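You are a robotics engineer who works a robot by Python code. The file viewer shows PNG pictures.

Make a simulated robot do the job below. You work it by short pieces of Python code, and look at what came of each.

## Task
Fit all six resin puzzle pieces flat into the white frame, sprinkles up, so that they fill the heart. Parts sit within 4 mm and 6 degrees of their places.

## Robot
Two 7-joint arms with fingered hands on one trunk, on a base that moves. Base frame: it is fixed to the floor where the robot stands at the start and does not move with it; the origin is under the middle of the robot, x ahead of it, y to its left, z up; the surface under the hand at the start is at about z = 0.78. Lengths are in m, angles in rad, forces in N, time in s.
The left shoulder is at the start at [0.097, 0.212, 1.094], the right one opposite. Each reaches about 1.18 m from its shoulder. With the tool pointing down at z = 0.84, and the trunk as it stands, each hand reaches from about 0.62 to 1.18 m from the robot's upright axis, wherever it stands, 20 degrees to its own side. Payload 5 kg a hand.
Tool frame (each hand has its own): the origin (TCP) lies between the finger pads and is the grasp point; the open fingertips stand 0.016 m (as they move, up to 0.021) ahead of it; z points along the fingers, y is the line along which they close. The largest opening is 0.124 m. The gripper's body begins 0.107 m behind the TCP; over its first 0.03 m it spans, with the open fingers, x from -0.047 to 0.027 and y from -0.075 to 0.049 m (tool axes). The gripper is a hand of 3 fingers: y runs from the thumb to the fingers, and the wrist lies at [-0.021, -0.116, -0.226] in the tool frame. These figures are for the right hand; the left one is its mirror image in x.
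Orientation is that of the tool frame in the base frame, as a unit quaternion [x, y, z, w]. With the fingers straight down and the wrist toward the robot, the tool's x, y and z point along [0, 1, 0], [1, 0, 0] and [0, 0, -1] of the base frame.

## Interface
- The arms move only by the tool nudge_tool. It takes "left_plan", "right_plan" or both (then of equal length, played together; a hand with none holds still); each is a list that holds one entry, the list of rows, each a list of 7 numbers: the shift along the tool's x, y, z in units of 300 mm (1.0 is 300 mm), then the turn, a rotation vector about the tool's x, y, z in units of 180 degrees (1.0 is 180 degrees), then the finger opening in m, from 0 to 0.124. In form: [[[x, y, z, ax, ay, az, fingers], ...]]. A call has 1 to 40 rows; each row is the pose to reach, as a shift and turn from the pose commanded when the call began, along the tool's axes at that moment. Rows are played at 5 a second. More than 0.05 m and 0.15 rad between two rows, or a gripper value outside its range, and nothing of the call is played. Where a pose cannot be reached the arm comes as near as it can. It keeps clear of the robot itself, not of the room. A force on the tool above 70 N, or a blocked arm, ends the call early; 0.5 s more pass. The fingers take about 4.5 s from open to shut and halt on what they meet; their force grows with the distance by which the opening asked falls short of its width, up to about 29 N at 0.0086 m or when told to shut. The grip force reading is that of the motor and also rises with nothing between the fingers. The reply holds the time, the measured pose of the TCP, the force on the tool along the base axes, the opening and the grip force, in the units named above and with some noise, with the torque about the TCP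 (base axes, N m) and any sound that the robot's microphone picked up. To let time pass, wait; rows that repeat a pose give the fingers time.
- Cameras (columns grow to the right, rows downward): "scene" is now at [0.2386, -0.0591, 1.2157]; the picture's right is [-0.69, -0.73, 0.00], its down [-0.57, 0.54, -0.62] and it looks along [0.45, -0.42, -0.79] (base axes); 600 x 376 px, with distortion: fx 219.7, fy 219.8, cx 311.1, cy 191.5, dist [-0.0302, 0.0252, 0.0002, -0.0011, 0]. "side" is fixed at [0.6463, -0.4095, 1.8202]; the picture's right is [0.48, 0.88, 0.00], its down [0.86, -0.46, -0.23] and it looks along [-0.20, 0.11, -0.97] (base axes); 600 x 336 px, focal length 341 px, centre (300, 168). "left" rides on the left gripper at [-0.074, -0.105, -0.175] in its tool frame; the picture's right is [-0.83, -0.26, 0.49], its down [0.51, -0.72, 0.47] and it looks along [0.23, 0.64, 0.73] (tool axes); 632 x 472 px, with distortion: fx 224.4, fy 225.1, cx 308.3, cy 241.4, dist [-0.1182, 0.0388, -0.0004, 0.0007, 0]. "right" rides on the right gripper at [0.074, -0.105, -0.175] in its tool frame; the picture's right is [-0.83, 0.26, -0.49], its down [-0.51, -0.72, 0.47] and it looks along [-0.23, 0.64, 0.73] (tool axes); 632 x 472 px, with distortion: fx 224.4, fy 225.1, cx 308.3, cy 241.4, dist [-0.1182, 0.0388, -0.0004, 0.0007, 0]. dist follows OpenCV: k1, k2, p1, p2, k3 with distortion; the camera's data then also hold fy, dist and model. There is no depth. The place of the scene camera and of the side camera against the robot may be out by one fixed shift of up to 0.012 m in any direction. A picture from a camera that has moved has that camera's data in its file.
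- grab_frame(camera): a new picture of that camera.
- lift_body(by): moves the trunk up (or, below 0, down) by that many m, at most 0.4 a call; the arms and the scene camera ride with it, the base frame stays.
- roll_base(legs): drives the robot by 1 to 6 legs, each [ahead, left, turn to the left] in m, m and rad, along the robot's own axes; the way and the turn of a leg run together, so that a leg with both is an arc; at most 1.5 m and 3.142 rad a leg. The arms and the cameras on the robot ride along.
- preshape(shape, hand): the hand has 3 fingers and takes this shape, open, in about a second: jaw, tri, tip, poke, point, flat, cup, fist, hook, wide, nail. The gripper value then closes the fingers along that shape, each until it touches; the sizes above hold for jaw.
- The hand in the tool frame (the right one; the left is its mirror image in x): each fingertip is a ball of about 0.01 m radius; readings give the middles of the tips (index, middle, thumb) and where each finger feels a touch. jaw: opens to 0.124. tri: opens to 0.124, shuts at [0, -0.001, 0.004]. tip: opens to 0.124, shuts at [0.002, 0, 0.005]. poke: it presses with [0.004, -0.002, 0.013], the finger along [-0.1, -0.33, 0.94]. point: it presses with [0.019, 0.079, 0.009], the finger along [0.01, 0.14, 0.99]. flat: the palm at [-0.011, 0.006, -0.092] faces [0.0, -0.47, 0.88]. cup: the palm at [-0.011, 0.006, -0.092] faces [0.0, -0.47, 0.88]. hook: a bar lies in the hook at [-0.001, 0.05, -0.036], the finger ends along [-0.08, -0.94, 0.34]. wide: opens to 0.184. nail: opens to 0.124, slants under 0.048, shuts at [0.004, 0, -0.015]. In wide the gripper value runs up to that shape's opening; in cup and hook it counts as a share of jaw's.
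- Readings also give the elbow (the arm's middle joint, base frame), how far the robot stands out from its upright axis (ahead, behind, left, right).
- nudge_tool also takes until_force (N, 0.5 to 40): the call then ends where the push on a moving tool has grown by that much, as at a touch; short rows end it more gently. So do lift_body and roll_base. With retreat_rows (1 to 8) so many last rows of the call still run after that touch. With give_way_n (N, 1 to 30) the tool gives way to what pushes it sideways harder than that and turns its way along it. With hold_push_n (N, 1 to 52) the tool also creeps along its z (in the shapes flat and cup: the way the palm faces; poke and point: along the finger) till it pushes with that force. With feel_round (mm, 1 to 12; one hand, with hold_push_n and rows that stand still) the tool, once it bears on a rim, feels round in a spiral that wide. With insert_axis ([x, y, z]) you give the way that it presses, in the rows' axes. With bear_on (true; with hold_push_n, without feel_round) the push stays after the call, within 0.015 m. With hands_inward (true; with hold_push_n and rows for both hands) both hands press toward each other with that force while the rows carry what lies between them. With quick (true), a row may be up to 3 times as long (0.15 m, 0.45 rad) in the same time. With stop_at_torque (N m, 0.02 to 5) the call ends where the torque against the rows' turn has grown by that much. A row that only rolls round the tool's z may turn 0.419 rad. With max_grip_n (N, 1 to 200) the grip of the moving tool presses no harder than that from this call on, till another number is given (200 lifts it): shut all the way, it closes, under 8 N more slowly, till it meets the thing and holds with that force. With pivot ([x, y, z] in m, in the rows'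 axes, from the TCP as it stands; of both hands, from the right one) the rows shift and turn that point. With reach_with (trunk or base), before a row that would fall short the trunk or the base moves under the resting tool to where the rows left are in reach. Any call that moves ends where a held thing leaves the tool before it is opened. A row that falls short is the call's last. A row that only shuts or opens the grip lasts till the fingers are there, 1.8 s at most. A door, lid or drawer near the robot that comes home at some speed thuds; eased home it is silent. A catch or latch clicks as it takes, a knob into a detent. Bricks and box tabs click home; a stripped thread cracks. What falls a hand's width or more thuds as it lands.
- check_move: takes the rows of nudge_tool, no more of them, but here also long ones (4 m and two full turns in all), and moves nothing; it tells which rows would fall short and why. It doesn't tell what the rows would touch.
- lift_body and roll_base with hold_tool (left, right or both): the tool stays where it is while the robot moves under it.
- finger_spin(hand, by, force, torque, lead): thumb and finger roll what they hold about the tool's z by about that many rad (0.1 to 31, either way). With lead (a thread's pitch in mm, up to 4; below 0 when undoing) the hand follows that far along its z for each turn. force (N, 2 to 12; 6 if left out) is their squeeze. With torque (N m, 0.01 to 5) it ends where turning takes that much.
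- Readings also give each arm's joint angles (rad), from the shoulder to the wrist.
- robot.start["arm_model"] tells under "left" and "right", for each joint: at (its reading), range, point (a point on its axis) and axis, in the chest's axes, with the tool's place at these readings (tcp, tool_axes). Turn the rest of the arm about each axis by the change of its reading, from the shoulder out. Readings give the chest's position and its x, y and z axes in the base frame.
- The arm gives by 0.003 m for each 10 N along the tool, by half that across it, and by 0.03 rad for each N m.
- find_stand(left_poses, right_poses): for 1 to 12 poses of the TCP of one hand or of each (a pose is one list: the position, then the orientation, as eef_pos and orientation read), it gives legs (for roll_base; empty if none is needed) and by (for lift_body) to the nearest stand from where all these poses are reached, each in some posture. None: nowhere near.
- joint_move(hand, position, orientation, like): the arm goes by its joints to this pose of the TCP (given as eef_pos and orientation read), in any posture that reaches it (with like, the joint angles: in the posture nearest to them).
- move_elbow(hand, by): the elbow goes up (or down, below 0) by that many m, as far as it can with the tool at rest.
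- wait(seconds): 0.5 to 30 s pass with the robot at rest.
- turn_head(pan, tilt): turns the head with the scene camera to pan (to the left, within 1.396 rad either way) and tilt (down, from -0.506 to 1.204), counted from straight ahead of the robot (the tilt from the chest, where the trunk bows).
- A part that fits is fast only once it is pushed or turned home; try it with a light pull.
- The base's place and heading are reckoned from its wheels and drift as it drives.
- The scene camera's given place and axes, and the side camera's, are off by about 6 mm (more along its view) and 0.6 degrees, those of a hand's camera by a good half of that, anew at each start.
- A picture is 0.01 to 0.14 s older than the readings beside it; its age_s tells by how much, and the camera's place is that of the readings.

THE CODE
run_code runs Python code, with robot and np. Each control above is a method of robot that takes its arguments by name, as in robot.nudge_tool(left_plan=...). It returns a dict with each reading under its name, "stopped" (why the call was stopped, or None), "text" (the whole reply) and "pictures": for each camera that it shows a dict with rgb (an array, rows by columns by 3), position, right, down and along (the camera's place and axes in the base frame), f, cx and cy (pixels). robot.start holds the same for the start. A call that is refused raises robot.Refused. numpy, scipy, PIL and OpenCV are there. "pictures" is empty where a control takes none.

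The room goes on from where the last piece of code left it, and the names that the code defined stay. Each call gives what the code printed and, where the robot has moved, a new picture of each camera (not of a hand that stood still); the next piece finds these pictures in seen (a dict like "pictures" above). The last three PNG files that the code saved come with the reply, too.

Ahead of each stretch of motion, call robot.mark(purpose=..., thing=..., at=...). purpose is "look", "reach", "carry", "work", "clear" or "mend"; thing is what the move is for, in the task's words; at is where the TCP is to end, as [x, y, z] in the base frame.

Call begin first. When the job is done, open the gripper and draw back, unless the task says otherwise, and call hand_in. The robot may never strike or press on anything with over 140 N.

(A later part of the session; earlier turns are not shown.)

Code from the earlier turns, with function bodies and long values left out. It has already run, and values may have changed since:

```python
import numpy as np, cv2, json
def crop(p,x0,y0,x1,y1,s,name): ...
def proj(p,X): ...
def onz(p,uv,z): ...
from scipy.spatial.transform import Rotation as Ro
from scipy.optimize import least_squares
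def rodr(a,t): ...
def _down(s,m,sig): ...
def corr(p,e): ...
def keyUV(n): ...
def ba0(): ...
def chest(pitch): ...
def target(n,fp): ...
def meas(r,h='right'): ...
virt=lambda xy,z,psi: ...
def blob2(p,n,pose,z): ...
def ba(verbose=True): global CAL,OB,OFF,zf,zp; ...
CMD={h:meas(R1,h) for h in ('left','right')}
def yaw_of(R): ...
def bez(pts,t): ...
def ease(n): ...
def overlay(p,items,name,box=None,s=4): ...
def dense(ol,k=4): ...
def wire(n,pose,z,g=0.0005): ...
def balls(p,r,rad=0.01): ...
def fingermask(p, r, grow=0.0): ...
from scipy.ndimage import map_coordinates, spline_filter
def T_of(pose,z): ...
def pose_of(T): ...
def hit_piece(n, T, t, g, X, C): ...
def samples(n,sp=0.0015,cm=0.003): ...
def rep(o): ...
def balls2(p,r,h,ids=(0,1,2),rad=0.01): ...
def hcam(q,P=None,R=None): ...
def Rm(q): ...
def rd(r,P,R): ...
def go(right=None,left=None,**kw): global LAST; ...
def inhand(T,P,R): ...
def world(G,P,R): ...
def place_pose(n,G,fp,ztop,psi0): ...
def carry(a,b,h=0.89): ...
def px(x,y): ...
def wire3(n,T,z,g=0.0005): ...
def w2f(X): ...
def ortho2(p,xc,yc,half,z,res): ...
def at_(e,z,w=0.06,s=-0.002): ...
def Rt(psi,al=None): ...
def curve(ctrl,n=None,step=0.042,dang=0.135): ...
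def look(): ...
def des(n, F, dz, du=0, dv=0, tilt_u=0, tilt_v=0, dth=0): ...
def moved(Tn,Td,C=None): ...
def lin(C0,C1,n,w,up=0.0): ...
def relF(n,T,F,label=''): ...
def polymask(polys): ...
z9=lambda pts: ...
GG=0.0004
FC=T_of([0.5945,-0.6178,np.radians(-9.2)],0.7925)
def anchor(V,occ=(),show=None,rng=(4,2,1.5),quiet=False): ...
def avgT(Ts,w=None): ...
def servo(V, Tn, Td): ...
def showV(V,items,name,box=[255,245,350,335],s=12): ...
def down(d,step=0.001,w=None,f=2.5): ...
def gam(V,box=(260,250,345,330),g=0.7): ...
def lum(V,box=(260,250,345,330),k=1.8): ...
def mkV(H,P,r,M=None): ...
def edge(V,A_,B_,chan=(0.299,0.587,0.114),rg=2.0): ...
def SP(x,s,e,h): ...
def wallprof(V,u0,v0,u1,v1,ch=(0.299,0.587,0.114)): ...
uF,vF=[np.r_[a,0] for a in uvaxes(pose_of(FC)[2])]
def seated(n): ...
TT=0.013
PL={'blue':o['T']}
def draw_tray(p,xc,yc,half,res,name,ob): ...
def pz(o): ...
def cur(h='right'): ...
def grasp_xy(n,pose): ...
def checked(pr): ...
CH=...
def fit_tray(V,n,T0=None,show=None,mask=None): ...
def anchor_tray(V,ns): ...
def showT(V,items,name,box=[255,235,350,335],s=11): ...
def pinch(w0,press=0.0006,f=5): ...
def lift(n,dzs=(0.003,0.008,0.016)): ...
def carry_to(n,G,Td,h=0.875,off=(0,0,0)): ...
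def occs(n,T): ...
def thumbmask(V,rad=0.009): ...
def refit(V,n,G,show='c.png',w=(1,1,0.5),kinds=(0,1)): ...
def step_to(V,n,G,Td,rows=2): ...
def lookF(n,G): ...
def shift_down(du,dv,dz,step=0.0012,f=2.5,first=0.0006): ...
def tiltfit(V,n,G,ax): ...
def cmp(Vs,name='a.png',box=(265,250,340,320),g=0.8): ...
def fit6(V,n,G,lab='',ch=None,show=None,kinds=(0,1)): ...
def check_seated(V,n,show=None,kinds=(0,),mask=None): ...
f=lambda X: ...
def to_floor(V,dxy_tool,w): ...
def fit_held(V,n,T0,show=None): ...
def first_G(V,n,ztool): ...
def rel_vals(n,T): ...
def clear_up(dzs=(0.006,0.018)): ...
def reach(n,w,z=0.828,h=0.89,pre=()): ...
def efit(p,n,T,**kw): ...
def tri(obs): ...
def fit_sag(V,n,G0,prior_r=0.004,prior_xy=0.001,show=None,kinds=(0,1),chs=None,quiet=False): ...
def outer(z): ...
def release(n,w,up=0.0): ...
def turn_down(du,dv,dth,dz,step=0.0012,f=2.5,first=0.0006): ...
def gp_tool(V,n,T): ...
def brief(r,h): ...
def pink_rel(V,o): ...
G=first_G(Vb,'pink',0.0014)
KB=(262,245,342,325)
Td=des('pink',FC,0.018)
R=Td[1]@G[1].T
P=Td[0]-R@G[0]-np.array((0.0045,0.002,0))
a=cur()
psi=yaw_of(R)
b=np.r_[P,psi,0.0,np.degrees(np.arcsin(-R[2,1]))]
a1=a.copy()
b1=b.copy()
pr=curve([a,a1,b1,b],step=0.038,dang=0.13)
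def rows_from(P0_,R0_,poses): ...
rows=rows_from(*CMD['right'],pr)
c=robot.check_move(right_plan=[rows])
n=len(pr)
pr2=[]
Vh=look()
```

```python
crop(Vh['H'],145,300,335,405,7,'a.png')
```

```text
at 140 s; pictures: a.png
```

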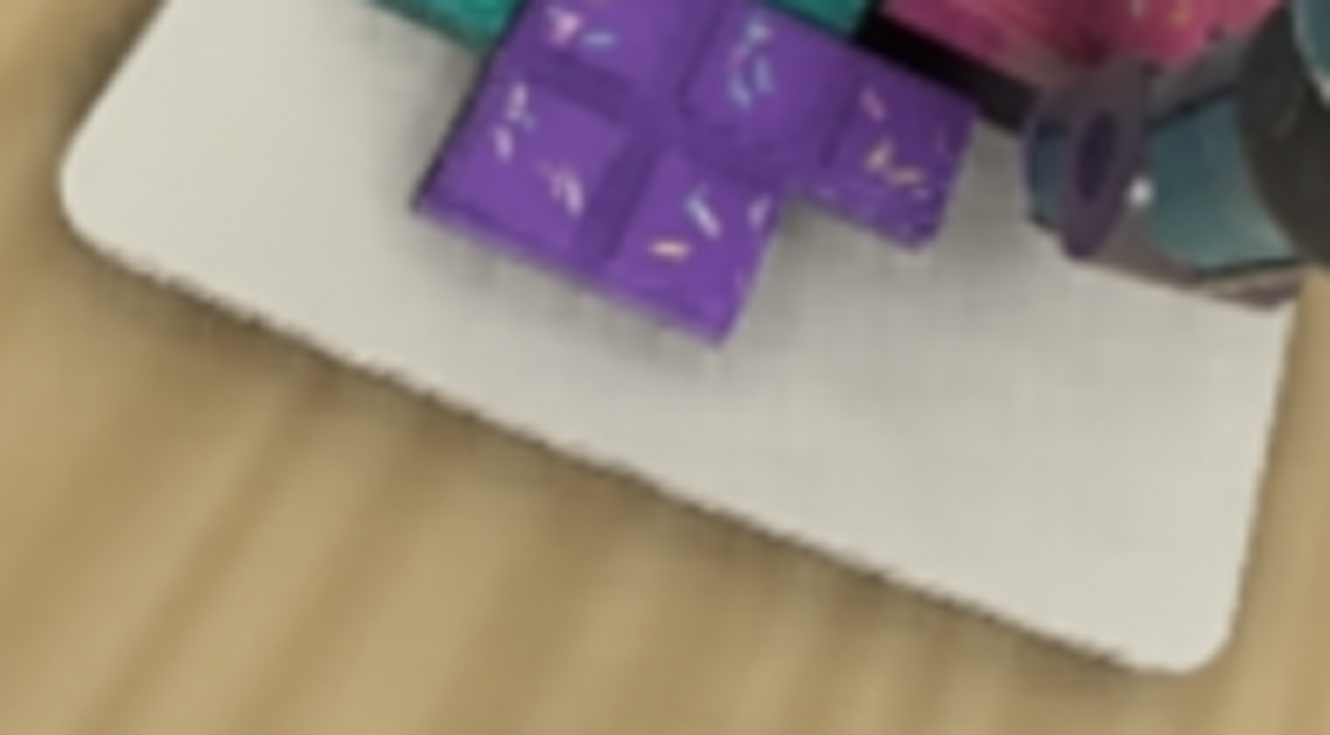

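```python
def fit_outer(V,p,T,chan=(0.299,0.587,0.114),bias=0.0,hgt=0.012,sab=0.005,show=None,rngs=(6,2,1.5),occ=()):
    Y=p['rgbf']@np.array(chan); Ys=spline_filter(cv2.GaussianBlur(Y,(0,0),0.5)); C=np.array(p['position'])
    o2=np.array([[-1,-1],[1,-1],[1,1],[-1,1]])*[0.086,0.076]; P_=[];N_=[]
    for a,b in zip(o2,np.roll(o2,-1,0)):
        l=np.linalg.norm(b-a); d=(b-a)/l
        for s in np.arange(0.011,l-0.011+1e-6,0.0015): P_.append(a+d*s); N_.append([d[1],-d[0]])
    P_,N_=np.array(P_),np.array(N_); Cl=T[1].T@(C-T[0]); facing=np.sum(N_*(Cl[:2]-P_),1)>0; Z=np.where(facing,-hgt,0)
    pose=lambda v:(T[0]+v[:3],Ro.from_rotvec(v[3:6]).as_matrix()@T[1])
    def pts(v,al=0,out=0):
        o,R=pose(v); return o+np.c_[P_+N_*out+al*np.c_[-N_[:,1],N_[:,0]],Z]@R.T
    v=np.zeros(6); me=cv2.erode(V['M'].astype(np.uint8),np.ones((3,3)))>0
    for it,rg in enumerate(rngs):
        X=pts(v); uv=proj(p,X); tg=proj(p,pts(v,1e-3))-uv; tg/=np.linalg.norm(tg,axis=1)[:,None]; nr=np.c_[tg[:,1],-tg[:,0]]; nr*=np.sign(np.sum(nr*(proj(p,pts(v,0,1e-3))-uv),1))[:,None]
        ok=me[uv[:,1].round().astype(int),uv[:,0].round().astype(int)]
        for n2,T2 in occ: ok&=~hit_piece(n2,(T2[0]+[0,0,0.002],T2[1]),0.015,-0.002,X,C)
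        s=np.arange(-rg-0.5,rg+0.51,0.05); pr=0
        for a in (-1,0,1):
            q=uv[:,None]+nr[:,None]*s[None,:,None]+a*tg[:,None]; pr=pr+map_coordinates(Ys,[q[...,1],q[...,0]],order=3,prefilter=False,mode='nearest')/3
        Gd=-(pr[:,20:]-pr[:,:-20]); sc=s[10:-10]; j=np.argmax(Gd,1); gm=Gd[np.arange(len(j)),j]; ok&=(j>0)&(j<len(sc)-1)&(gm>5); E=uv+nr*sc[j][:,None]
        def res(y): return np.r_[(np.sum((proj(p,pts(y))-E)*nr,1)+bias)[ok]/0.4,y[3:5]/sab]
        r=least_squares(res,v,x_scale='jac',loss='cauchy',f_scale=1.0 if it else 3); v=r.x
    rr=np.sum((proj(p,pts(v))-E)*nr,1)
    per=[round(float(np.mean(rr[ok&(abs(N_-n_).sum(1)<0.1)])),2) for n_ in ([1,0],[0,1],[-1,0],[0,-1])]
    return pose(v),dict(n=int(ok.sum()),per=per,tilt=np.degrees(v[3:5]).round(2),sd=(np.sqrt(np.diag(np.linalg.pinv(r.jac.T@r.jac)))*1e3).round(2))
FG=[FC[0]+[-0.004,-0.003,0.0015],FC[1]]
def anchor4(V,quiet=False,**kw):
    V.setdefault('Pc',V['P'].copy()); p=hcam(V['H'],V['Pc'],Rm(V['H']))
    T,info=fit_outer(V,p,FG,**kw)
    if not quiet: print('frame',T[0].round(4),'th %.2f'%np.degrees(pose_of(T)[2]),info)
    D=FC[1]@T[1].T; V['P']=FC[0]+D@(V['Pc']-T[0]); V['R']=D@Rm(V['H']); V['p']=hcam(V['H'],V['P'],V['R']); V['F']=FC
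    return V
def others(V,held=None):
    out={}
    for n in PL:
        o=efit(V['p'],n,seated(n),t=TT,g=GG,free='xyr',mask=thumbmask(V),gmin=4,kinds=(0,),chan=CH[n],rng=(2,1.5,1.2),occ=[held] if held else (),prior={'x':0.004,'y':0.004,'r':0.1}); relF(n,o['T'],FC,'   n %d mad %.2f'%(o['n'],o['mad'])); out[n]=o['T']
    return out
for kw in (dict(),dict(chan=(0,0,1)),dict(chan=(-0.6,0,1)),dict(sab=0.001)):
    anchor4(Vh,**kw); relF('pink',world(G,Vh['P'],Vh['R']),FC,str(kw))
anchor4(Vh,chan=(0,0,1)); _=others(Vh,('pink',world(G,Vh['P'],Vh['R'])))
_=refit(Vh,'pink',G)
```

```text
frame [ 0.5907 -0.6205  0.7942] th -9.15 {'n': 274, 'per': [-0.0, -0.0, 0.03, -0.0], 'tilt': array([-0.19, -0.16]), 'sd': array([0.07, 0.05, 0.12, 1.38, 3.54, 0.78])}
{} pink du -0.51 dv -0.15 dz(rim) 16.38 dth -0.05 tilt_u 0.1 tilt_v 2.0
frame [ 0.5907 -0.6205  0.7943] th -9.15 {'n': 274, 'per': [0.0, -0.0, 0.03, -0.01], 'tilt': array([-0.19, -0.16]), 'sd': array([0.07, 0.05, 0.11, 1.37, 3.54, 0.78])}
{'chan': (0, 0, 1)} pink du -0.50 dv -0.16 dz(rim) 16.32 dth -0.06 tilt_u 0.1 tilt_v 2.0
frame [ 0.5907 -0.6205  0.7943] th -9.15 {'n': 274, 'per': [0.0, -0.0, 0.02, -0.01], 'tilt': array([-0.19, -0.15]), 'sd': array([0.07, 0.05, 0.11, 1.35, 3.47, 0.77])}
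{'chan': (-0.6, 0, 1)} pink du -0.47 dv -0.18 dz(rim) 16.24 dth -0.06 tilt_u 0.1 tilt_v 2.0
frame [ 0.5907 -0.6205  0.7942] th -9.17 {'n': 274, 'per': [-0.0, -0.0, 0.03, 0.0], 'tilt': array([-0.2 , -0.02]), 'sd': array([0.04, 0.05, 0.1 , 1.23, 1.09, 0.68])}
{'sab': 0.001} pink du -0.50 dv -0.23 dz(rim) 16.33 dth -0.04 tilt_u 0.1 tilt_v 2.2
frame [ 0.5907 -0.6205  0.7943] th -9.15 {'n': 274, 'per': [0.0, -0.0, 0.03, -0.01], 'tilt': array([-0.19, -0.16]), 'sd': array([0.07, 0.05, 0.11, 1.37, 3.54, 0.78])}
   n 106 mad 0.20 blue du -0.58 dv 0.23 dz(rim) -6.00 dth 0.43 tilt_u -0.0 tilt_v -0.0
   n 58 mad 0.09 yellow du -0.30 dv -0.18 dz(rim) -6.00 dth 0.26 tilt_u -0.0 tilt_v -0.0
   n 70 mad 0.21 orange du -0.52 dv 0.30 dz(rim) -6.00 dth -1.59 tilt_u -0.0 tilt_v -0.0
   n 84 mad 0.08 purple du -1.12 dv -0.17 dz(rim) -6.00 dth -0.20 tilt_u -0.0 tilt_v -0.0
   n 95 mad 0.16 teal du -0.67 dv -0.66 dz(rim) -6.00 dth -0.55 tilt_u -0.0 tilt_v -0.0
pred pink du -0.50 dv -0.16 dz(rim) 16.32 dth -0.06 tilt_u 0.1 tilt_v 2.0
fit n 108 mad 0.08 pink du -0.63 dv 0.06 dz(rim) 16.32 dth -0.13 tilt_u 0.1 tilt_v 2.0
fit n 110 mad 0.10 pink du -0.62 dv 0.09 dz(rim) 16.32 dth -0.03 tilt_u 0.1 tilt_v 2.0
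avg pink du -0.60 dv 0.03 dz(rim) 16.32 dth -0.08 tilt_u 0.1 tilt_v 2.0
at 140 s; pictures: c.png
```

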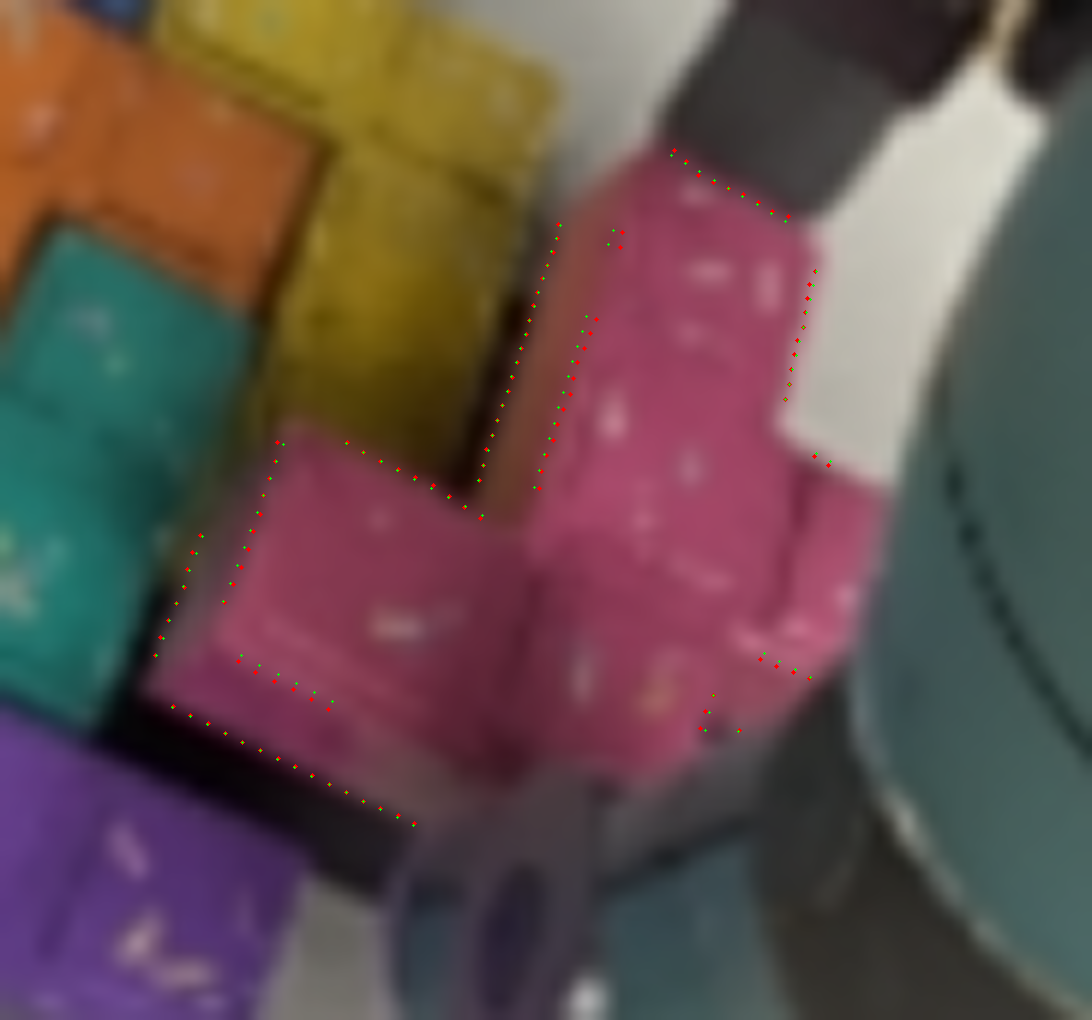

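```python
def scan(V,u0,v0,u1,v1,z,d,rg=0.003,chan=(0.299,0.587,0.114),sign=0):
    # edge offset along direction d (frame axes) of the segment, at height z over the rim
    Y=V['H']['rgbf']@np.array(chan); s=np.arange(-rg,rg+1e-9,0.00005); t=np.linspace(0,1,15)
    Q=np.array([u0,v0])+t[:,None,None]*np.array([u1-u0,v1-v0])+s[None,:,None]*np.array(d)
    X=FC[0]+np.concatenate([Q,np.full(Q.shape[:2]+(1,),z)],-1)@FC[1].T; uv=proj(V['p'],X.reshape(-1,3)).reshape(len(t),len(s),2)
    pr=map_coordinates(Y,[uv[...,1],uv[...,0]],order=3).mean(0); g=pr[16:]-pr[:-16]; j=np.argmax(abs(g) if not sign else g*sign); return round(s[8:-8][j]*1e3,2),round(g[j],1)
def gauges(V):
    print('frame wall u=-30:',scan(V,-0.03,-0.0235,-0.03,-0.026,0,(1,0),sign=-1),' purple +u top:',scan(V,-0.0304,-0.004,-0.0304,-0.016,0.007,(1,0),chan=(0.3,0,0.7),sign=-1,rg=0.002),
      ' teal -v top:',scan(V,-0.027,0.0004,-0.017,0.0004,0.007,(0,1),chan=(-0.5,1,0.3),sign=1,rg=0.002),' yellow -v top:',scan(V,0.012,-0.0196,0.028,-0.0196,0.007,(0,1),chan=(0.5,0.7,-1),sign=1,rg=0.002),
      ' purple -v top:',scan(V,-0.046,-0.0196,-0.034,-0.0196,0.007,(0,1),chan=(0,1,0),sign=-1,rg=0.002))
gauges(Vh)
G=refit(Vh,'pink',G,show=None,w=(1,1,2))
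def lookF(n,G):
    V=look(); anchor4(V,chan=(0,0,1),sab=0.003); relF(n,world(G,V['P'],V['R']),FC,'now'); return V
P,Rc=CMD['right']; P=P+0.0004*uF-0.0002*vF; R1=rodr(uF,np.radians(0.6))@Rc
r=go(right=[(P-[0,0,d],R1,0.0) for d in (0.002,0.004,0.0052)])
V1=lookF('pink',G); _=refit(V1,'pink',G); gauges(V1)
```

```text
frame wall u=-30: (np.float64(-0.55), np.float64(-26.8))  purple +u top: (np.float64(-1.15), np.float64(-26.6))  teal -v top: (np.float64(-0.5), np.float64(33.3))  yellow -v top: (np.float64(-0.75), np.float64(14.3))  purple -v top: (np.float64(0.05), np.float64(-22.3))
pred pink du -0.50 dv -0.16 dz(rim) 16.32 dth -0.06 tilt_u 0.1 tilt_v 2.0
fit n 108 mad 0.08 pink du -0.63 dv 0.06 dz(rim) 16.32 dth -0.13 tilt_u 0.1 tilt_v 2.0
fit n 110 mad 0.10 pink du -0.62 dv 0.09 dz(rim) 16.32 dth -0.03 tilt_u 0.1 tilt_v 2.0
avg pink du -0.56 dv -0.04 dz(rim) 16.32 dth -0.07 tilt_u 0.1 tilt_v 2.0
t 140.8 stop None pos [ 0.5605 -0.6154  0.8194] yaw -100.01 err mm [-0.4 -0.2 -0.3] F [-0.1, -0.3, -0.2] w 0.055 gf 5.5
   tips [-0.0004, 0.0369, 0.0054] [-0.0001, -0.0393, 0.003] touch [[0.0006, 0.0295, 0.005], None, [0.0002, -0.0304, 0.004]] q [-0.066, 1.916, 0.274, 1.56, 1.332, -1.566, 2.375] {}
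frame [ 0.5899 -0.6212  0.7945] th -9.18 {'n': 271, 'per': [0.01, -0.01, 0.06, -0.02], 'tilt': array([-0.02, -0.14]), 'sd': array([0.07, 0.05, 0.11, 1.31, 3.71, 0.81])}
now pink du -1.15 dv 0.61 dz(rim) 10.85 dth -0.01 tilt_u -0.1 tilt_v 3.0
pred pink du -1.15 dv 0.61 dz(rim) 10.85 dth -0.01 tilt_u -0.1 tilt_v 3.0
fit n 119 mad 0.11 pink du -0.56 dv 1.01 dz(rim) 10.85 dth -0.99 tilt_u -0.1 tilt_v 3.0
fit n 112 mad 0.17 pink du -0.70 dv 0.80 dz(rim) 10.85 dth -1.23 tilt_u -0.0 tilt_v 3.0
avg pink du -0.73 dv 0.85 dz(rim) 10.85 dth -0.89 tilt_u -0.1 tilt_v 3.0
frame wall u=-30: (np.float64(-0.5), np.float64(-13.4))  purple +u top: (np.float64(-1.15), np.float64(-27.5))  teal -v top: (np.float64(0.35), np.float64(17.2))  yellow -v top: (np.float64(-0.0), np.float64(9.7))  purple -v top: (np.float64(-0.25), np.float64(-9.3))
at 141 s; pictures: scene, right, side, c.png
```

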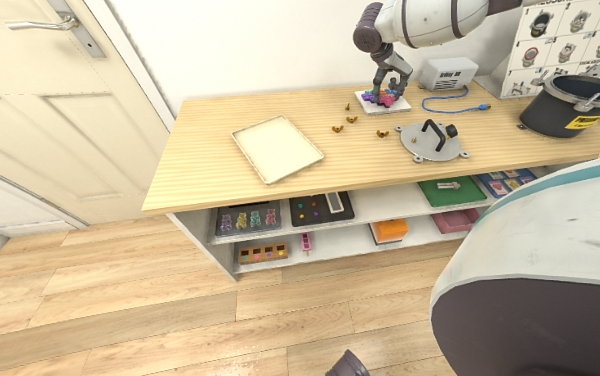

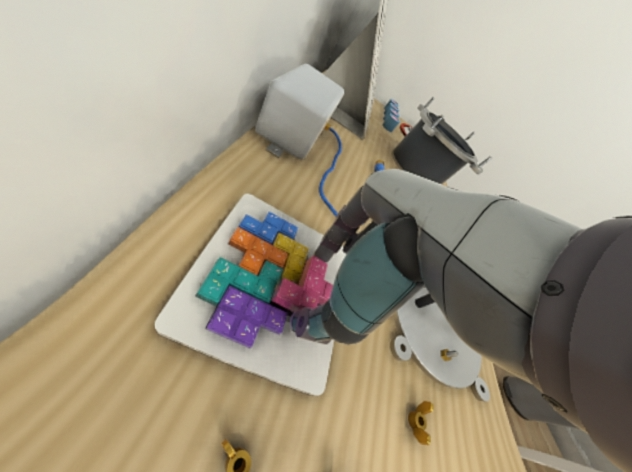

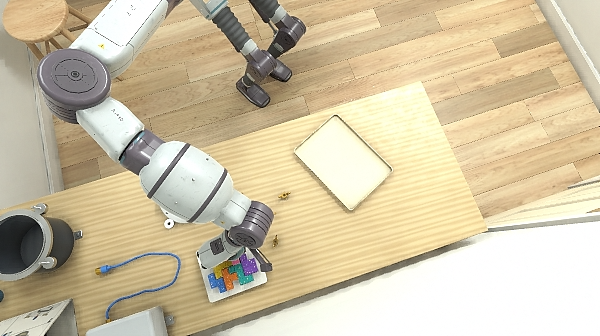

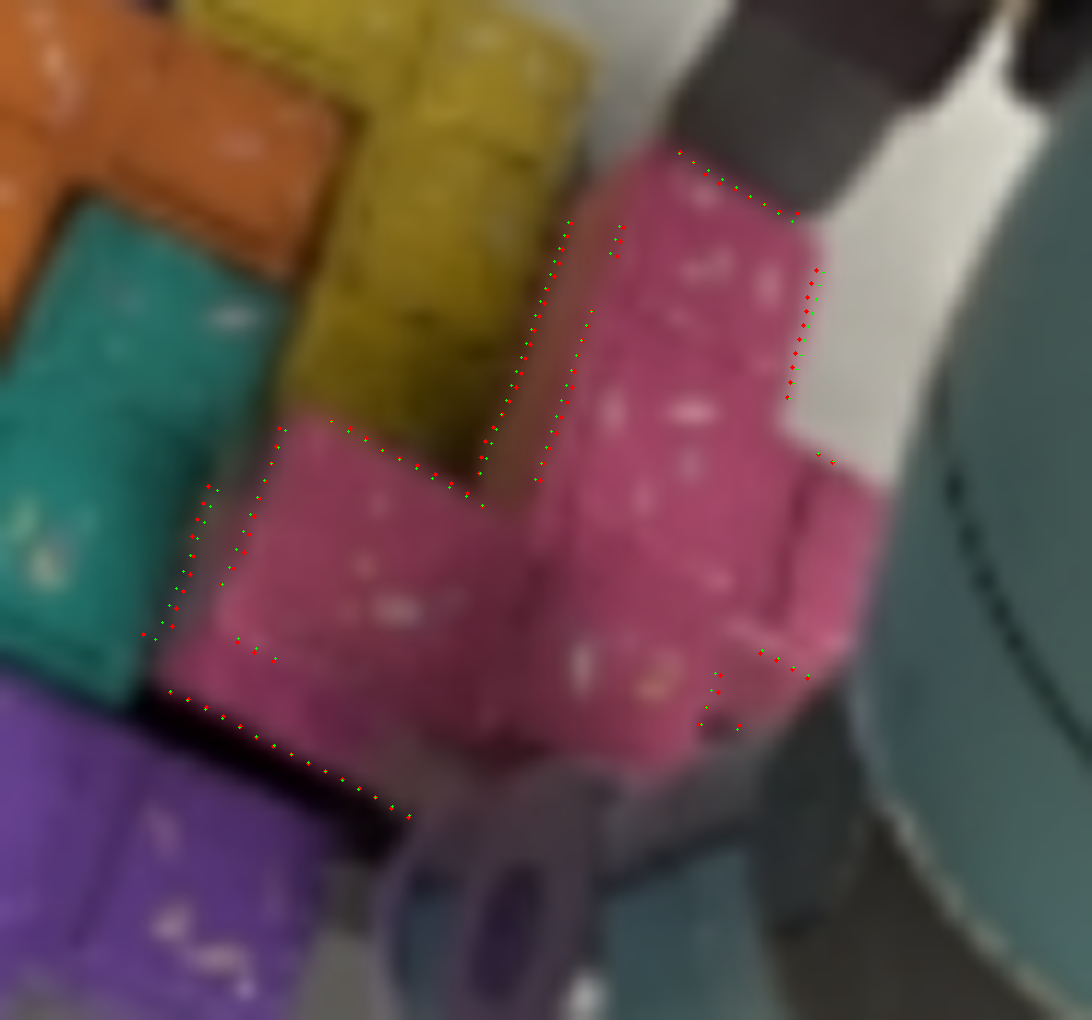

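```python
cmp([Vh,V1],box=KB)
def tiltG(G,deg,dy=0,dz=0):
    D=rodr(np.array([1.,0,0]),np.radians(deg)); c=np.array([0,0,0.0045]); return c+D@(G[0]-c)+np.array([0,dy,dz]),D@G[1]
for VV,nm in ((Vh,'Vh'),(V1,'V1')):
  for deg in ((0,) if nm=='Vh' else (0,0.7,1.4,2.1,2.8)):
    Gt=tiltG(G,deg,0.0007*(nm=='V1'))
    for ch in (CH['pink'],None):
        o=efit(VV['p'],'pink',world(Gt,VV['P'],VV['R']),t=TT,g=GG,free='xyr',mask=thumbmask(VV),chan=ch,rng=(2,1.5,1.2),gmin=4)
        g=inhand(o['T'],VV['P'],VV['R']); relF('pink',o['T'],FC,'%s %.1f n %d mad %.3f inhand %s yaw %.2f'%(nm,deg,o['n'],o['mad'],(g[0]*1e3).round(2),np.degrees(g[1][0,0])))
```

```text
Vh 0.0 n 108 mad 0.080 inhand [-0.58 -3.88  1.33] yaw -0.72 pink du -0.63 dv 0.06 dz(rim) 16.32 dth -0.14 tilt_u 0.1 tilt_v 2.0
Vh 0.0 n 110 mad 0.104 inhand [-0.55 -3.87  1.33] yaw -0.82 pink du -0.62 dv 0.09 dz(rim) 16.32 dth -0.04 tilt_u 0.1 tilt_v 2.0
V1 0.0 n 119 mad 0.117 inhand [-0.27 -3.26  1.34] yaw 0.19 pink du -0.57 dv 1.02 dz(rim) 10.86 dth -0.99 tilt_u -0.1 tilt_v 3.0
V1 0.0 n 112 mad 0.170 inhand [-0.48 -3.39  1.33] yaw 0.43 pink du -0.71 dv 0.81 dz(rim) 10.86 dth -1.23 tilt_u -0.0 tilt_v 3.0
V1 0.7 n 119 mad 0.117 inhand [-0.28 -3.27  1.29] yaw 0.32 pink du -0.74 dv 1.01 dz(rim) 10.91 dth -1.12 tilt_u -0.7 tilt_v 3.0
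V1 0.7 n 111 mad 0.191 inhand [-0.49 -3.35  1.28] yaw 0.38 pink du -0.83 dv 0.81 dz(rim) 10.91 dth -1.18 tilt_u -0.7 tilt_v 3.0
V1 1.4 n 119 mad 0.111 inhand [-0.29 -3.33  1.25] yaw 0.49 pink du -0.96 dv 1.00 dz(rim) 10.96 dth -1.29 tilt_u -1.4 tilt_v 3.0
V1 1.4 n 109 mad 0.199 inhand [-0.5  -3.34  1.24] yaw 0.34 pink du -0.97 dv 0.79 dz(rim) 10.96 dth -1.14 tilt_u -1.4 tilt_v 3.0
V1 2.1 n 116 mad 0.092 inhand [-0.3  -3.51  1.2 ] yaw 0.77 pink du -1.30 dv 1.00 dz(rim) 11.01 dth -1.57 tilt_u -2.1 tilt_v 3.0
V1 2.1 n 108 mad 0.203 inhand [-0.52 -3.37  1.19] yaw 0.43 pink du -1.17 dv 0.78 dz(rim) 11.01 dth -1.23 tilt_u -2.1 tilt_v 3.0
V1 2.8 n 106 mad 0.090 inhand [-0.29 -3.8   1.15] yaw 1.17 pink du -1.75 dv 1.03 dz(rim) 11.06 dth -1.97 tilt_u -2.8 tilt_v 3.1
V1 2.8 n 106 mad 0.189 inhand [-0.52 -3.45  1.14] yaw 0.59 pink du -1.40 dv 0.78 dz(rim) 11.06 dth -1.39 tilt_u -2.8 tilt_v 3.1
at 141 s; pictures: a.png
```

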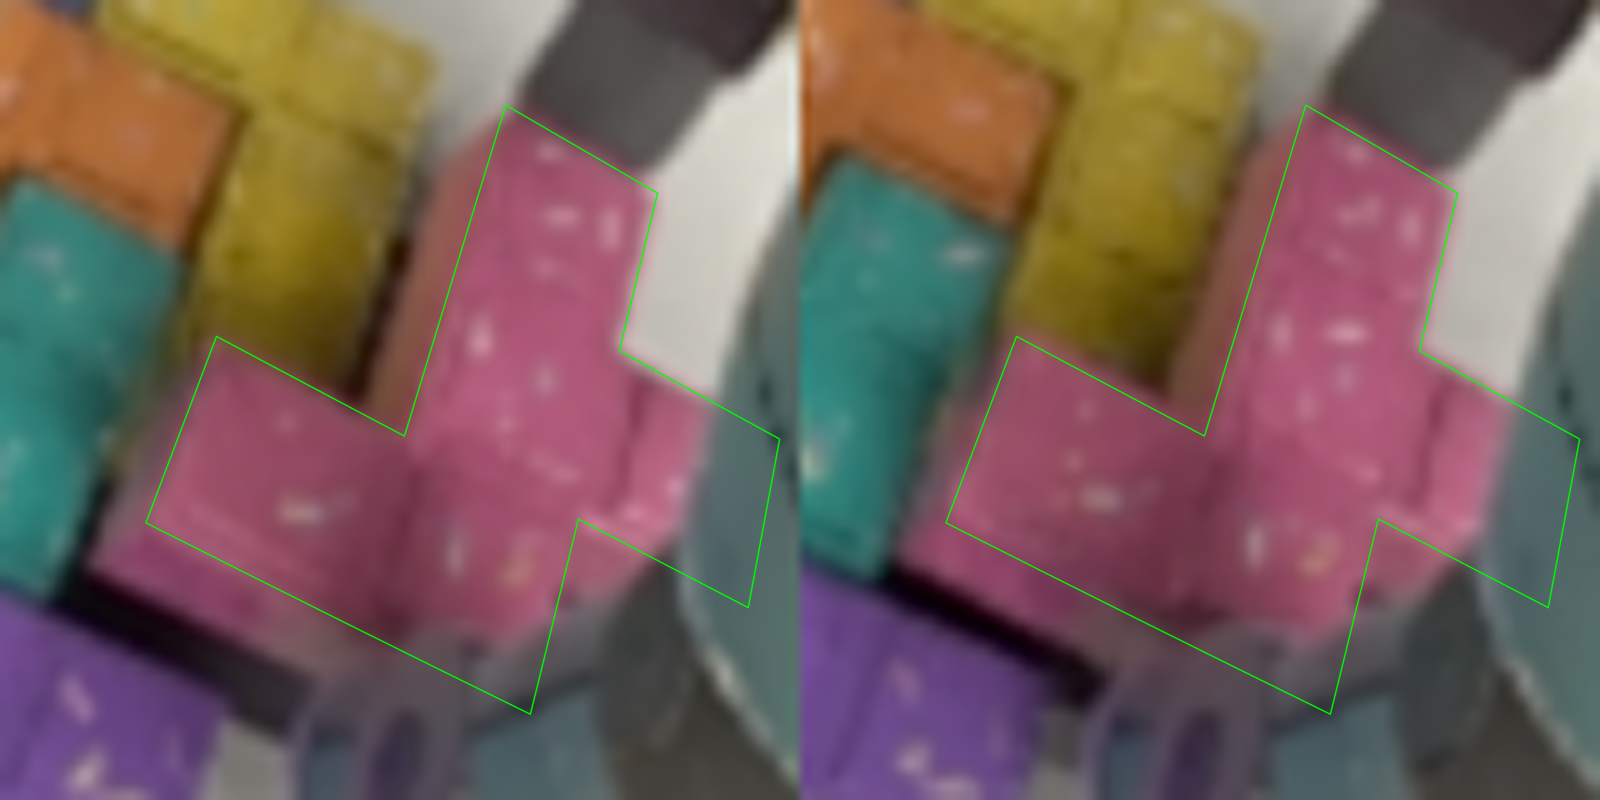

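```python
def feat_motion(Va_,Vb_,G0,pairs,box=KB,sig=0.0006,spiv=0.02):
    P0_=np.zeros(3); R0_=Rt(0,0); p=hcam(Va_['H'],P0_,R0_); T0=world(G0,P0_,R0_)
    ua=np.array([a for a,b in pairs],float); ub=np.array([b for a,b in pairs],float); f=lambda u:(u+.5)/10-.5+np.array(box[:2])
    ua,ub=f(ua),f(ub); X=onz(p,ua,T0[0][2]+0.002); Xt=X@R0_; cts=np.array([[0,0.029,0.005],[0,-0.031,0.004]]); c=np.array([0,0,0.0045])
    mv=lambda v,Y:c+(Y-c)@Ro.from_rotvec(v[3:]).as_matrix().T+v[:3]
    def res(v): return np.r_[(proj(p,mv(v,Xt)@R0_.T)-ub).ravel()/0.12,(mv(v,cts)-cts).ravel()/sig,v[4]/spiv]
    r=least_squares(res,np.zeros(6),x_scale='jac'); v=r.x; sd=np.sqrt(np.diag(np.linalg.inv(r.jac.T@r.jac)))
    print('shift',(v[:3]*1e3).round(2),'rot',np.degrees(v[3:]).round(2),'sd',(sd[:3]*1e3).round(2),np.degrees(sd[3:]).round(2),'contacts',((mv(v,cts)-cts)*1e3).round(2).tolist(),'cost',round(r.cost,1))
    return mv(v,G0[0][None])[0],Ro.from_rotvec(v[3:]).as_matrix()@G0[1]
pairs=[((610,227),(610,226)),((481,340),(481,333)),((545,381),(546,377)),((455,552),(455,543)),((518,568),(517,559)),((300,512),(301,498)),((286,421),(287,410)),((677,486),(676,484))]
Gf=feat_motion(Vh,V1,G,pairs); relF('pink',world(Gf,V1['P'],V1['R']),FC,'feat')
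Gn=refit(V1,'pink',Gf,show=None,w=(1,1,1))
_=others(V1,('pink',world(Gn,V1['P'],V1['R'])))
q=robot.grab_frame(camera='right'); print([k for k in q])
```

```text
shift [ 0.17  0.43 -0.03] rot [1.21 0.23 0.96] sd [0.15 0.2  0.3 ] [0.31 0.38 0.14] contacts [[-0.31, 0.41, 0.58], [0.69, 0.45, -0.68]] cost 5.5
feat pink du -0.93 dv 0.88 dz(rim) 10.98 dth -0.97 tilt_u -1.3 tilt_v 3.2
pred pink du -0.93 dv 0.88 dz(rim) 10.98 dth -0.97 tilt_u -1.3 tilt_v 3.2
fit n 118 mad 0.11 pink du -0.98 dv 1.07 dz(rim) 10.98 dth -1.28 tilt_u -1.3 tilt_v 3.2
fit n 109 mad 0.19 pink du -0.96 dv 0.86 dz(rim) 10.98 dth -1.11 tilt_u -1.3 tilt_v 3.2
avg pink du -0.96 dv 0.94 dz(rim) 10.98 dth -1.12 tilt_u -1.3 tilt_v 3.2
   n 106 mad 0.20 blue du -0.61 dv 0.30 dz(rim) -6.00 dth 0.35 tilt_u -0.0 tilt_v -0.0
   n 39 mad 0.09 yellow du -0.52 dv 0.52 dz(rim) -6.00 dth -0.05 tilt_u -0.0 tilt_v -0.0
   n 68 mad 0.25 orange du -0.52 dv 0.20 dz(rim) -6.00 dth -1.81 tilt_u -0.0 tilt_v -0.0
   n 98 mad 0.16 purple du -1.30 dv -0.21 dz(rim) -6.00 dth 0.30 tilt_u -0.0 tilt_v -0.0
   n 92 mad 0.19 teal du -0.67 dv -0.79 dz(rim) -6.00 dth -0.64 tilt_u -0.0 tilt_v -0.0
['stopped', 'text', 'taken', 'pictures']
at 141 s; pictures: none, as the robot has not moved
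```

```python
G=Gn
V2=step_to(V1,'pink',G,des('pink',FC,0.0103,du=-0.00035,dv=-0.0005,tilt_v=3.0,tilt_u=-0.2),rows=3)
_=refit(V2,'pink',G,show=None,w=(1,1,1)); gauges(V2); cmp([V1,V2],box=KB)
```

```text
shift [-1.4 -0.1 -0.6]
t 141.7 stop None pos [ 0.5591 -0.617   0.818 ] yaw -98.90 err mm [-0.5 -1.7 -1.1] F [0.3, 0.4, -0.7] w 0.055 gf 4.6
   tips [-0.0004, 0.0369, 0.0054] [-0.0001, -0.0393, 0.003] touch [[0.0004, 0.0286, 0.0048], None, [0.0002, -0.0305, 0.0035]] q [-0.066, 1.923, 0.267, 1.569, 1.316, -1.569, 2.37] {}
frame [ 0.5898 -0.6208  0.7941] th -9.12 {'n': 270, 'per': [0.0, -0.0, 0.07, 0.0], 'tilt': array([-0.16, -0.12]), 'sd': array([0.07, 0.05, 0.11, 1.31, 3.48, 0.77])}
now pink du 0.12 dv -0.30 dz(rim) 10.74 dth -0.14 tilt_u -0.2 tilt_v 3.0
pred pink du 0.12 dv -0.30 dz(rim) 10.74 dth -0.14 tilt_u -0.2 tilt_v 3.0
fit n 107 mad 0.11 pink du 0.16 dv -0.27 dz(rim) 10.74 dth -0.13 tilt_u -0.2 tilt_v 3.0
fit n 109 mad 0.10 pink du 0.15 dv -0.52 dz(rim) 10.74 dth 0.02 tilt_u -0.2 tilt_v 3.0
avg pink du 0.14 dv -0.36 dz(rim) 10.74 dth -0.08 tilt_u -0.2 tilt_v 3.0
frame wall u=-30: (np.float64(-0.6), np.float64(-18.2))  purple +u top: (np.float64(-1.0), np.float64(-29.7))  teal -v top: (np.float64(-0.4), np.float64(32.3))  yellow -v top: (np.float64(-0.3), np.float64(13.1))  purple -v top: (np.float64(-0.0), np.float64(-9.7))
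at 142 s; pictures: scene, side, a.png
```

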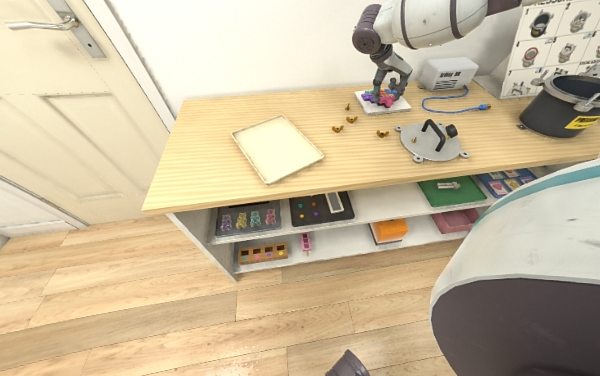

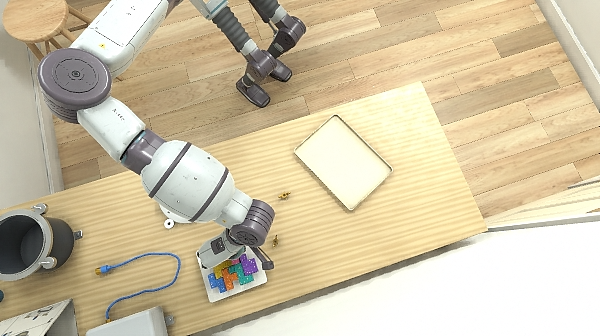

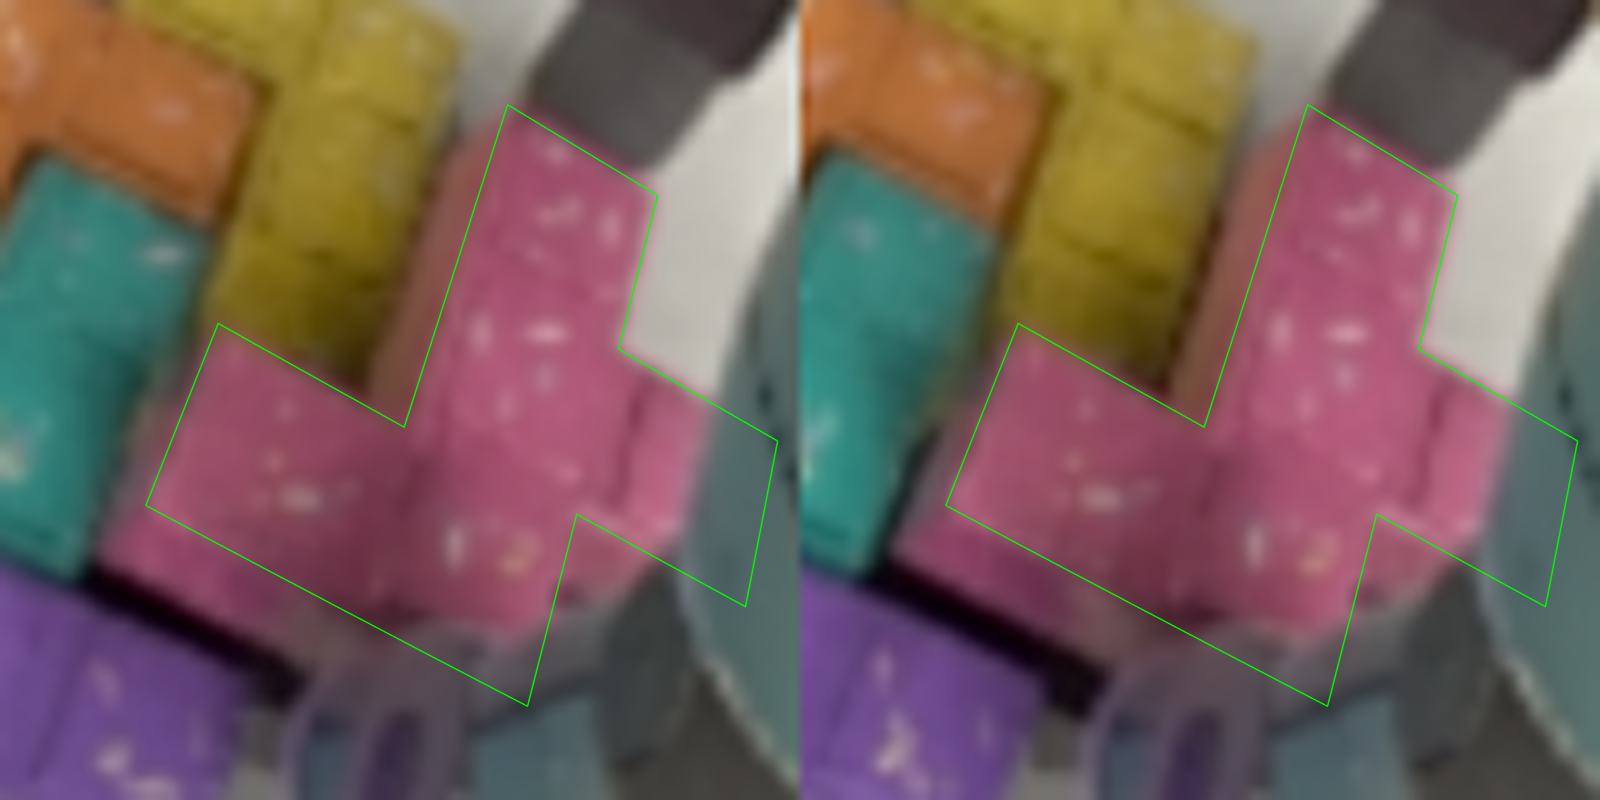

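```python
r=shift_down(-0.0004,-0.0001,0.0068,step=0.0012,f=2.2)
V3=lookF('pink',G); _=refit(V3,'pink',G,show=None,w=(1,1,1),kinds=(0,)); cmp([V2,V3],box=KB)
```

```text
t 143.5 stop None pos [ 0.5587 -0.6153  0.8108] yaw -98.90 err mm [-0.8 -0.4 -1.5] F [0.3, -0.3, -0.7] w 0.055 gf 5.0
   tips [-0.0004, 0.0369, 0.0054] [-0.0001, -0.0393, 0.003] touch [[0.0011, 0.0289, 0.0052], None, [0.0001, -0.0294, 0.0039]] q [-0.082, 1.925, 0.269, 1.569, 1.316, -1.559, 2.379] {}
frame [ 0.5903 -0.6213  0.7943] th -9.09 {'n': 268, 'per': [0.0, -0.0, 0.02, -0.01], 'tilt': array([-0.1 , -0.26]), 'sd': array([0.08, 0.05, 0.1 , 1.22, 3.86, 0.8 ])}
now pink du -0.75 dv -1.03 dz(rim) 3.75 dth -0.09 tilt_u -0.2 tilt_v 2.9
pred pink du -0.75 dv -1.03 dz(rim) 3.75 dth -0.09 tilt_u -0.2 tilt_v 2.9
fit n 85 mad 0.12 pink du -0.66 dv -1.00 dz(rim) 3.75 dth 0.03 tilt_u -0.2 tilt_v 2.9
fit n 76 mad 0.14 pink du -0.86 dv -1.17 dz(rim) 3.75 dth 0.12 tilt_u -0.2 tilt_v 2.9
avg pink du -0.75 dv -1.07 dz(rim) 3.75 dth 0.02 tilt_u -0.2 tilt_v 2.9
at 143 s; pictures: scene, right, side, a.png
```

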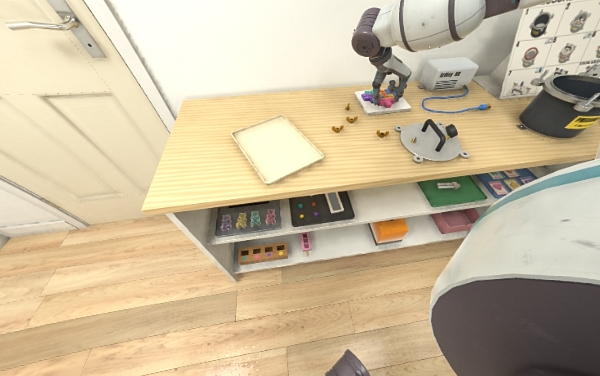

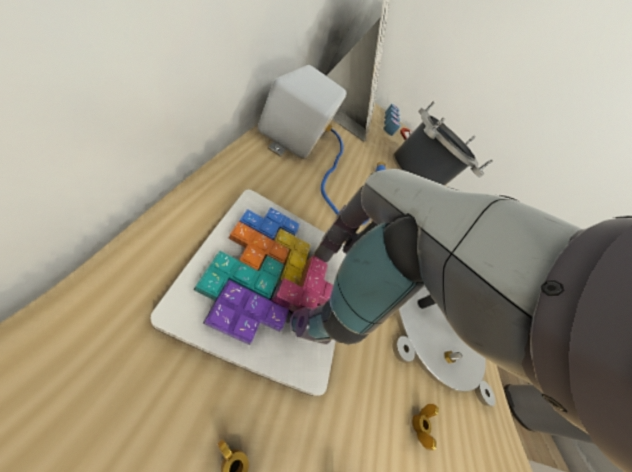

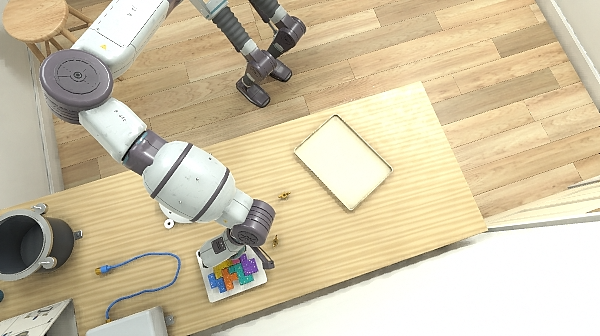

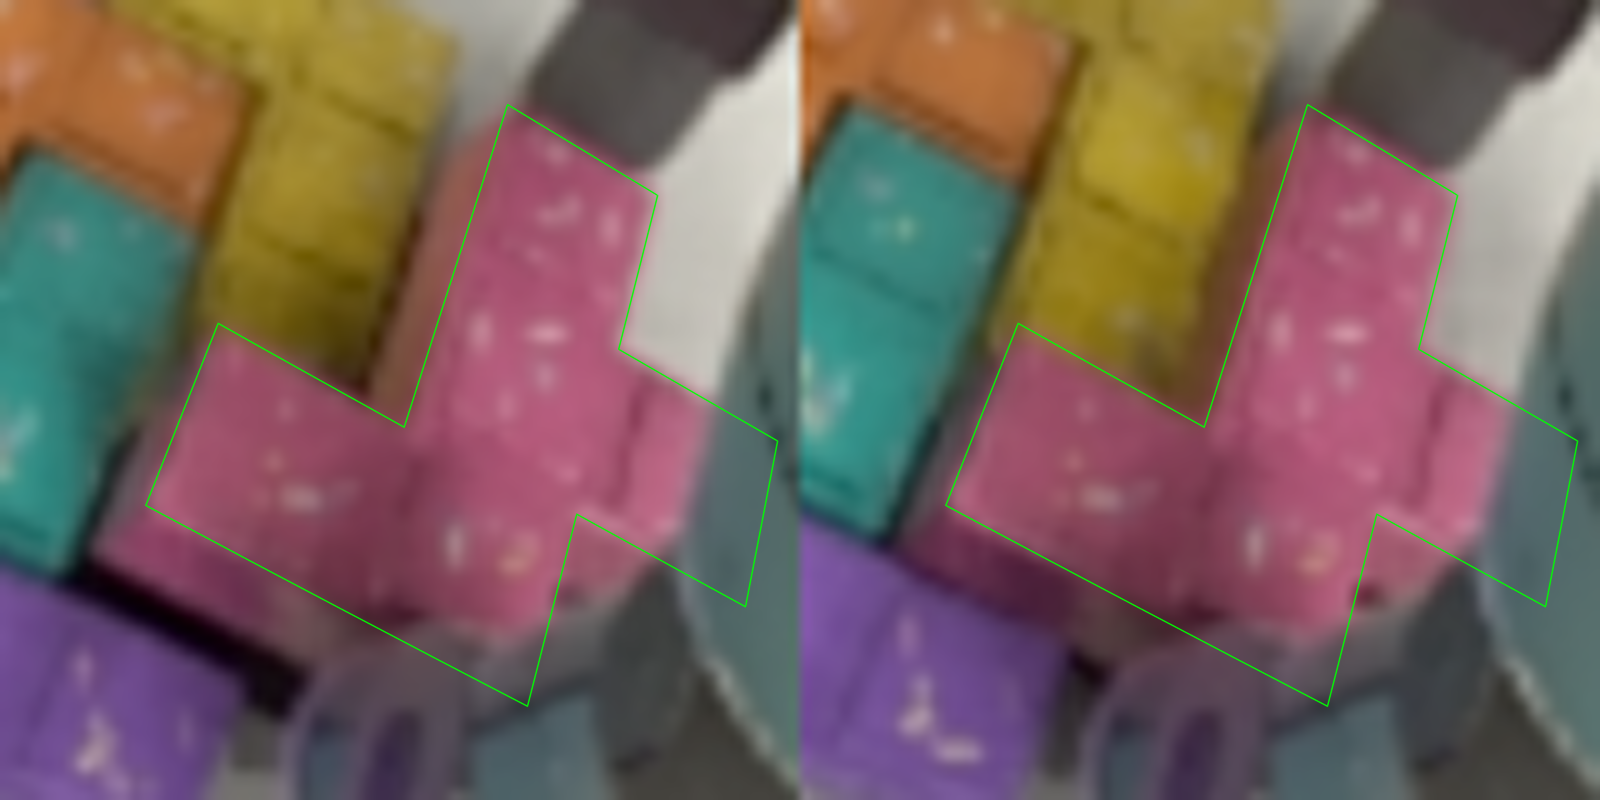

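```python
P,Rc=CMD['right']; P1=P+0.0004*uF+0.0011*vF
r=go(right=[(P1-[0,0,0.0005],Rc,0.0),(P1-[0,0,0.0011],Rc,0.0),(P1-[0,0,0.0016],Rc,0.0)],until_force=2.5)
V4=lookF('pink',G); _=refit(V4,'pink',G,show=None,w=(1,1,1),kinds=(0,)); cmp([V3,V4],box=KB)
```

```text
t 145.0 stop stopped in row 3 (right hand): the force on the tool changed by as much as was asked; the commanded pose now lies on the row's line, as far along as the tool got pos [ 0.5595 -0.6154  0.8101] yaw -98.90 err mm [-1.   0.1  0. ] F [-0.5, -0.2, -1.0] w 0.0546 gf 5.2
   tips [0.0008, 0.0365, 0.0049] [-0.0001, -0.0393, 0.003] touch [[0.0001, 0.029, 0.0054], None, [-0.0003, -0.031, 0.004]] q [-0.087, 1.925, 0.271, 1.566, 1.318, -1.553, 2.379] {}
frame [ 0.5904 -0.6213  0.7934] th -9.14 {'n': 265, 'per': [0.0, -0.0, 0.02, -0.01], 'tilt': array([-0.06, -0.19]), 'sd': array([0.08, 0.05, 0.11, 1.22, 3.95, 0.81])}
now pink du -0.36 dv -0.10 dz(rim) 2.50 dth -0.12 tilt_u -0.2 tilt_v 2.9
pred pink du -0.36 dv -0.10 dz(rim) 2.50 dth -0.12 tilt_u -0.2 tilt_v 2.9
fit n 82 mad 0.10 pink du -0.99 dv -0.16 dz(rim) 2.50 dth 1.21 tilt_u -0.3 tilt_v 2.9
fit n 80 mad 0.10 pink du -1.03 dv -0.37 dz(rim) 2.50 dth 1.65 tilt_u -0.3 tilt_v 2.9
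avg pink du -0.79 dv -0.21 dz(rim) 2.50 dth 0.91 tilt_u -0.3 tilt_v 2.9
at 145 s; pictures: scene, side, a.png
```

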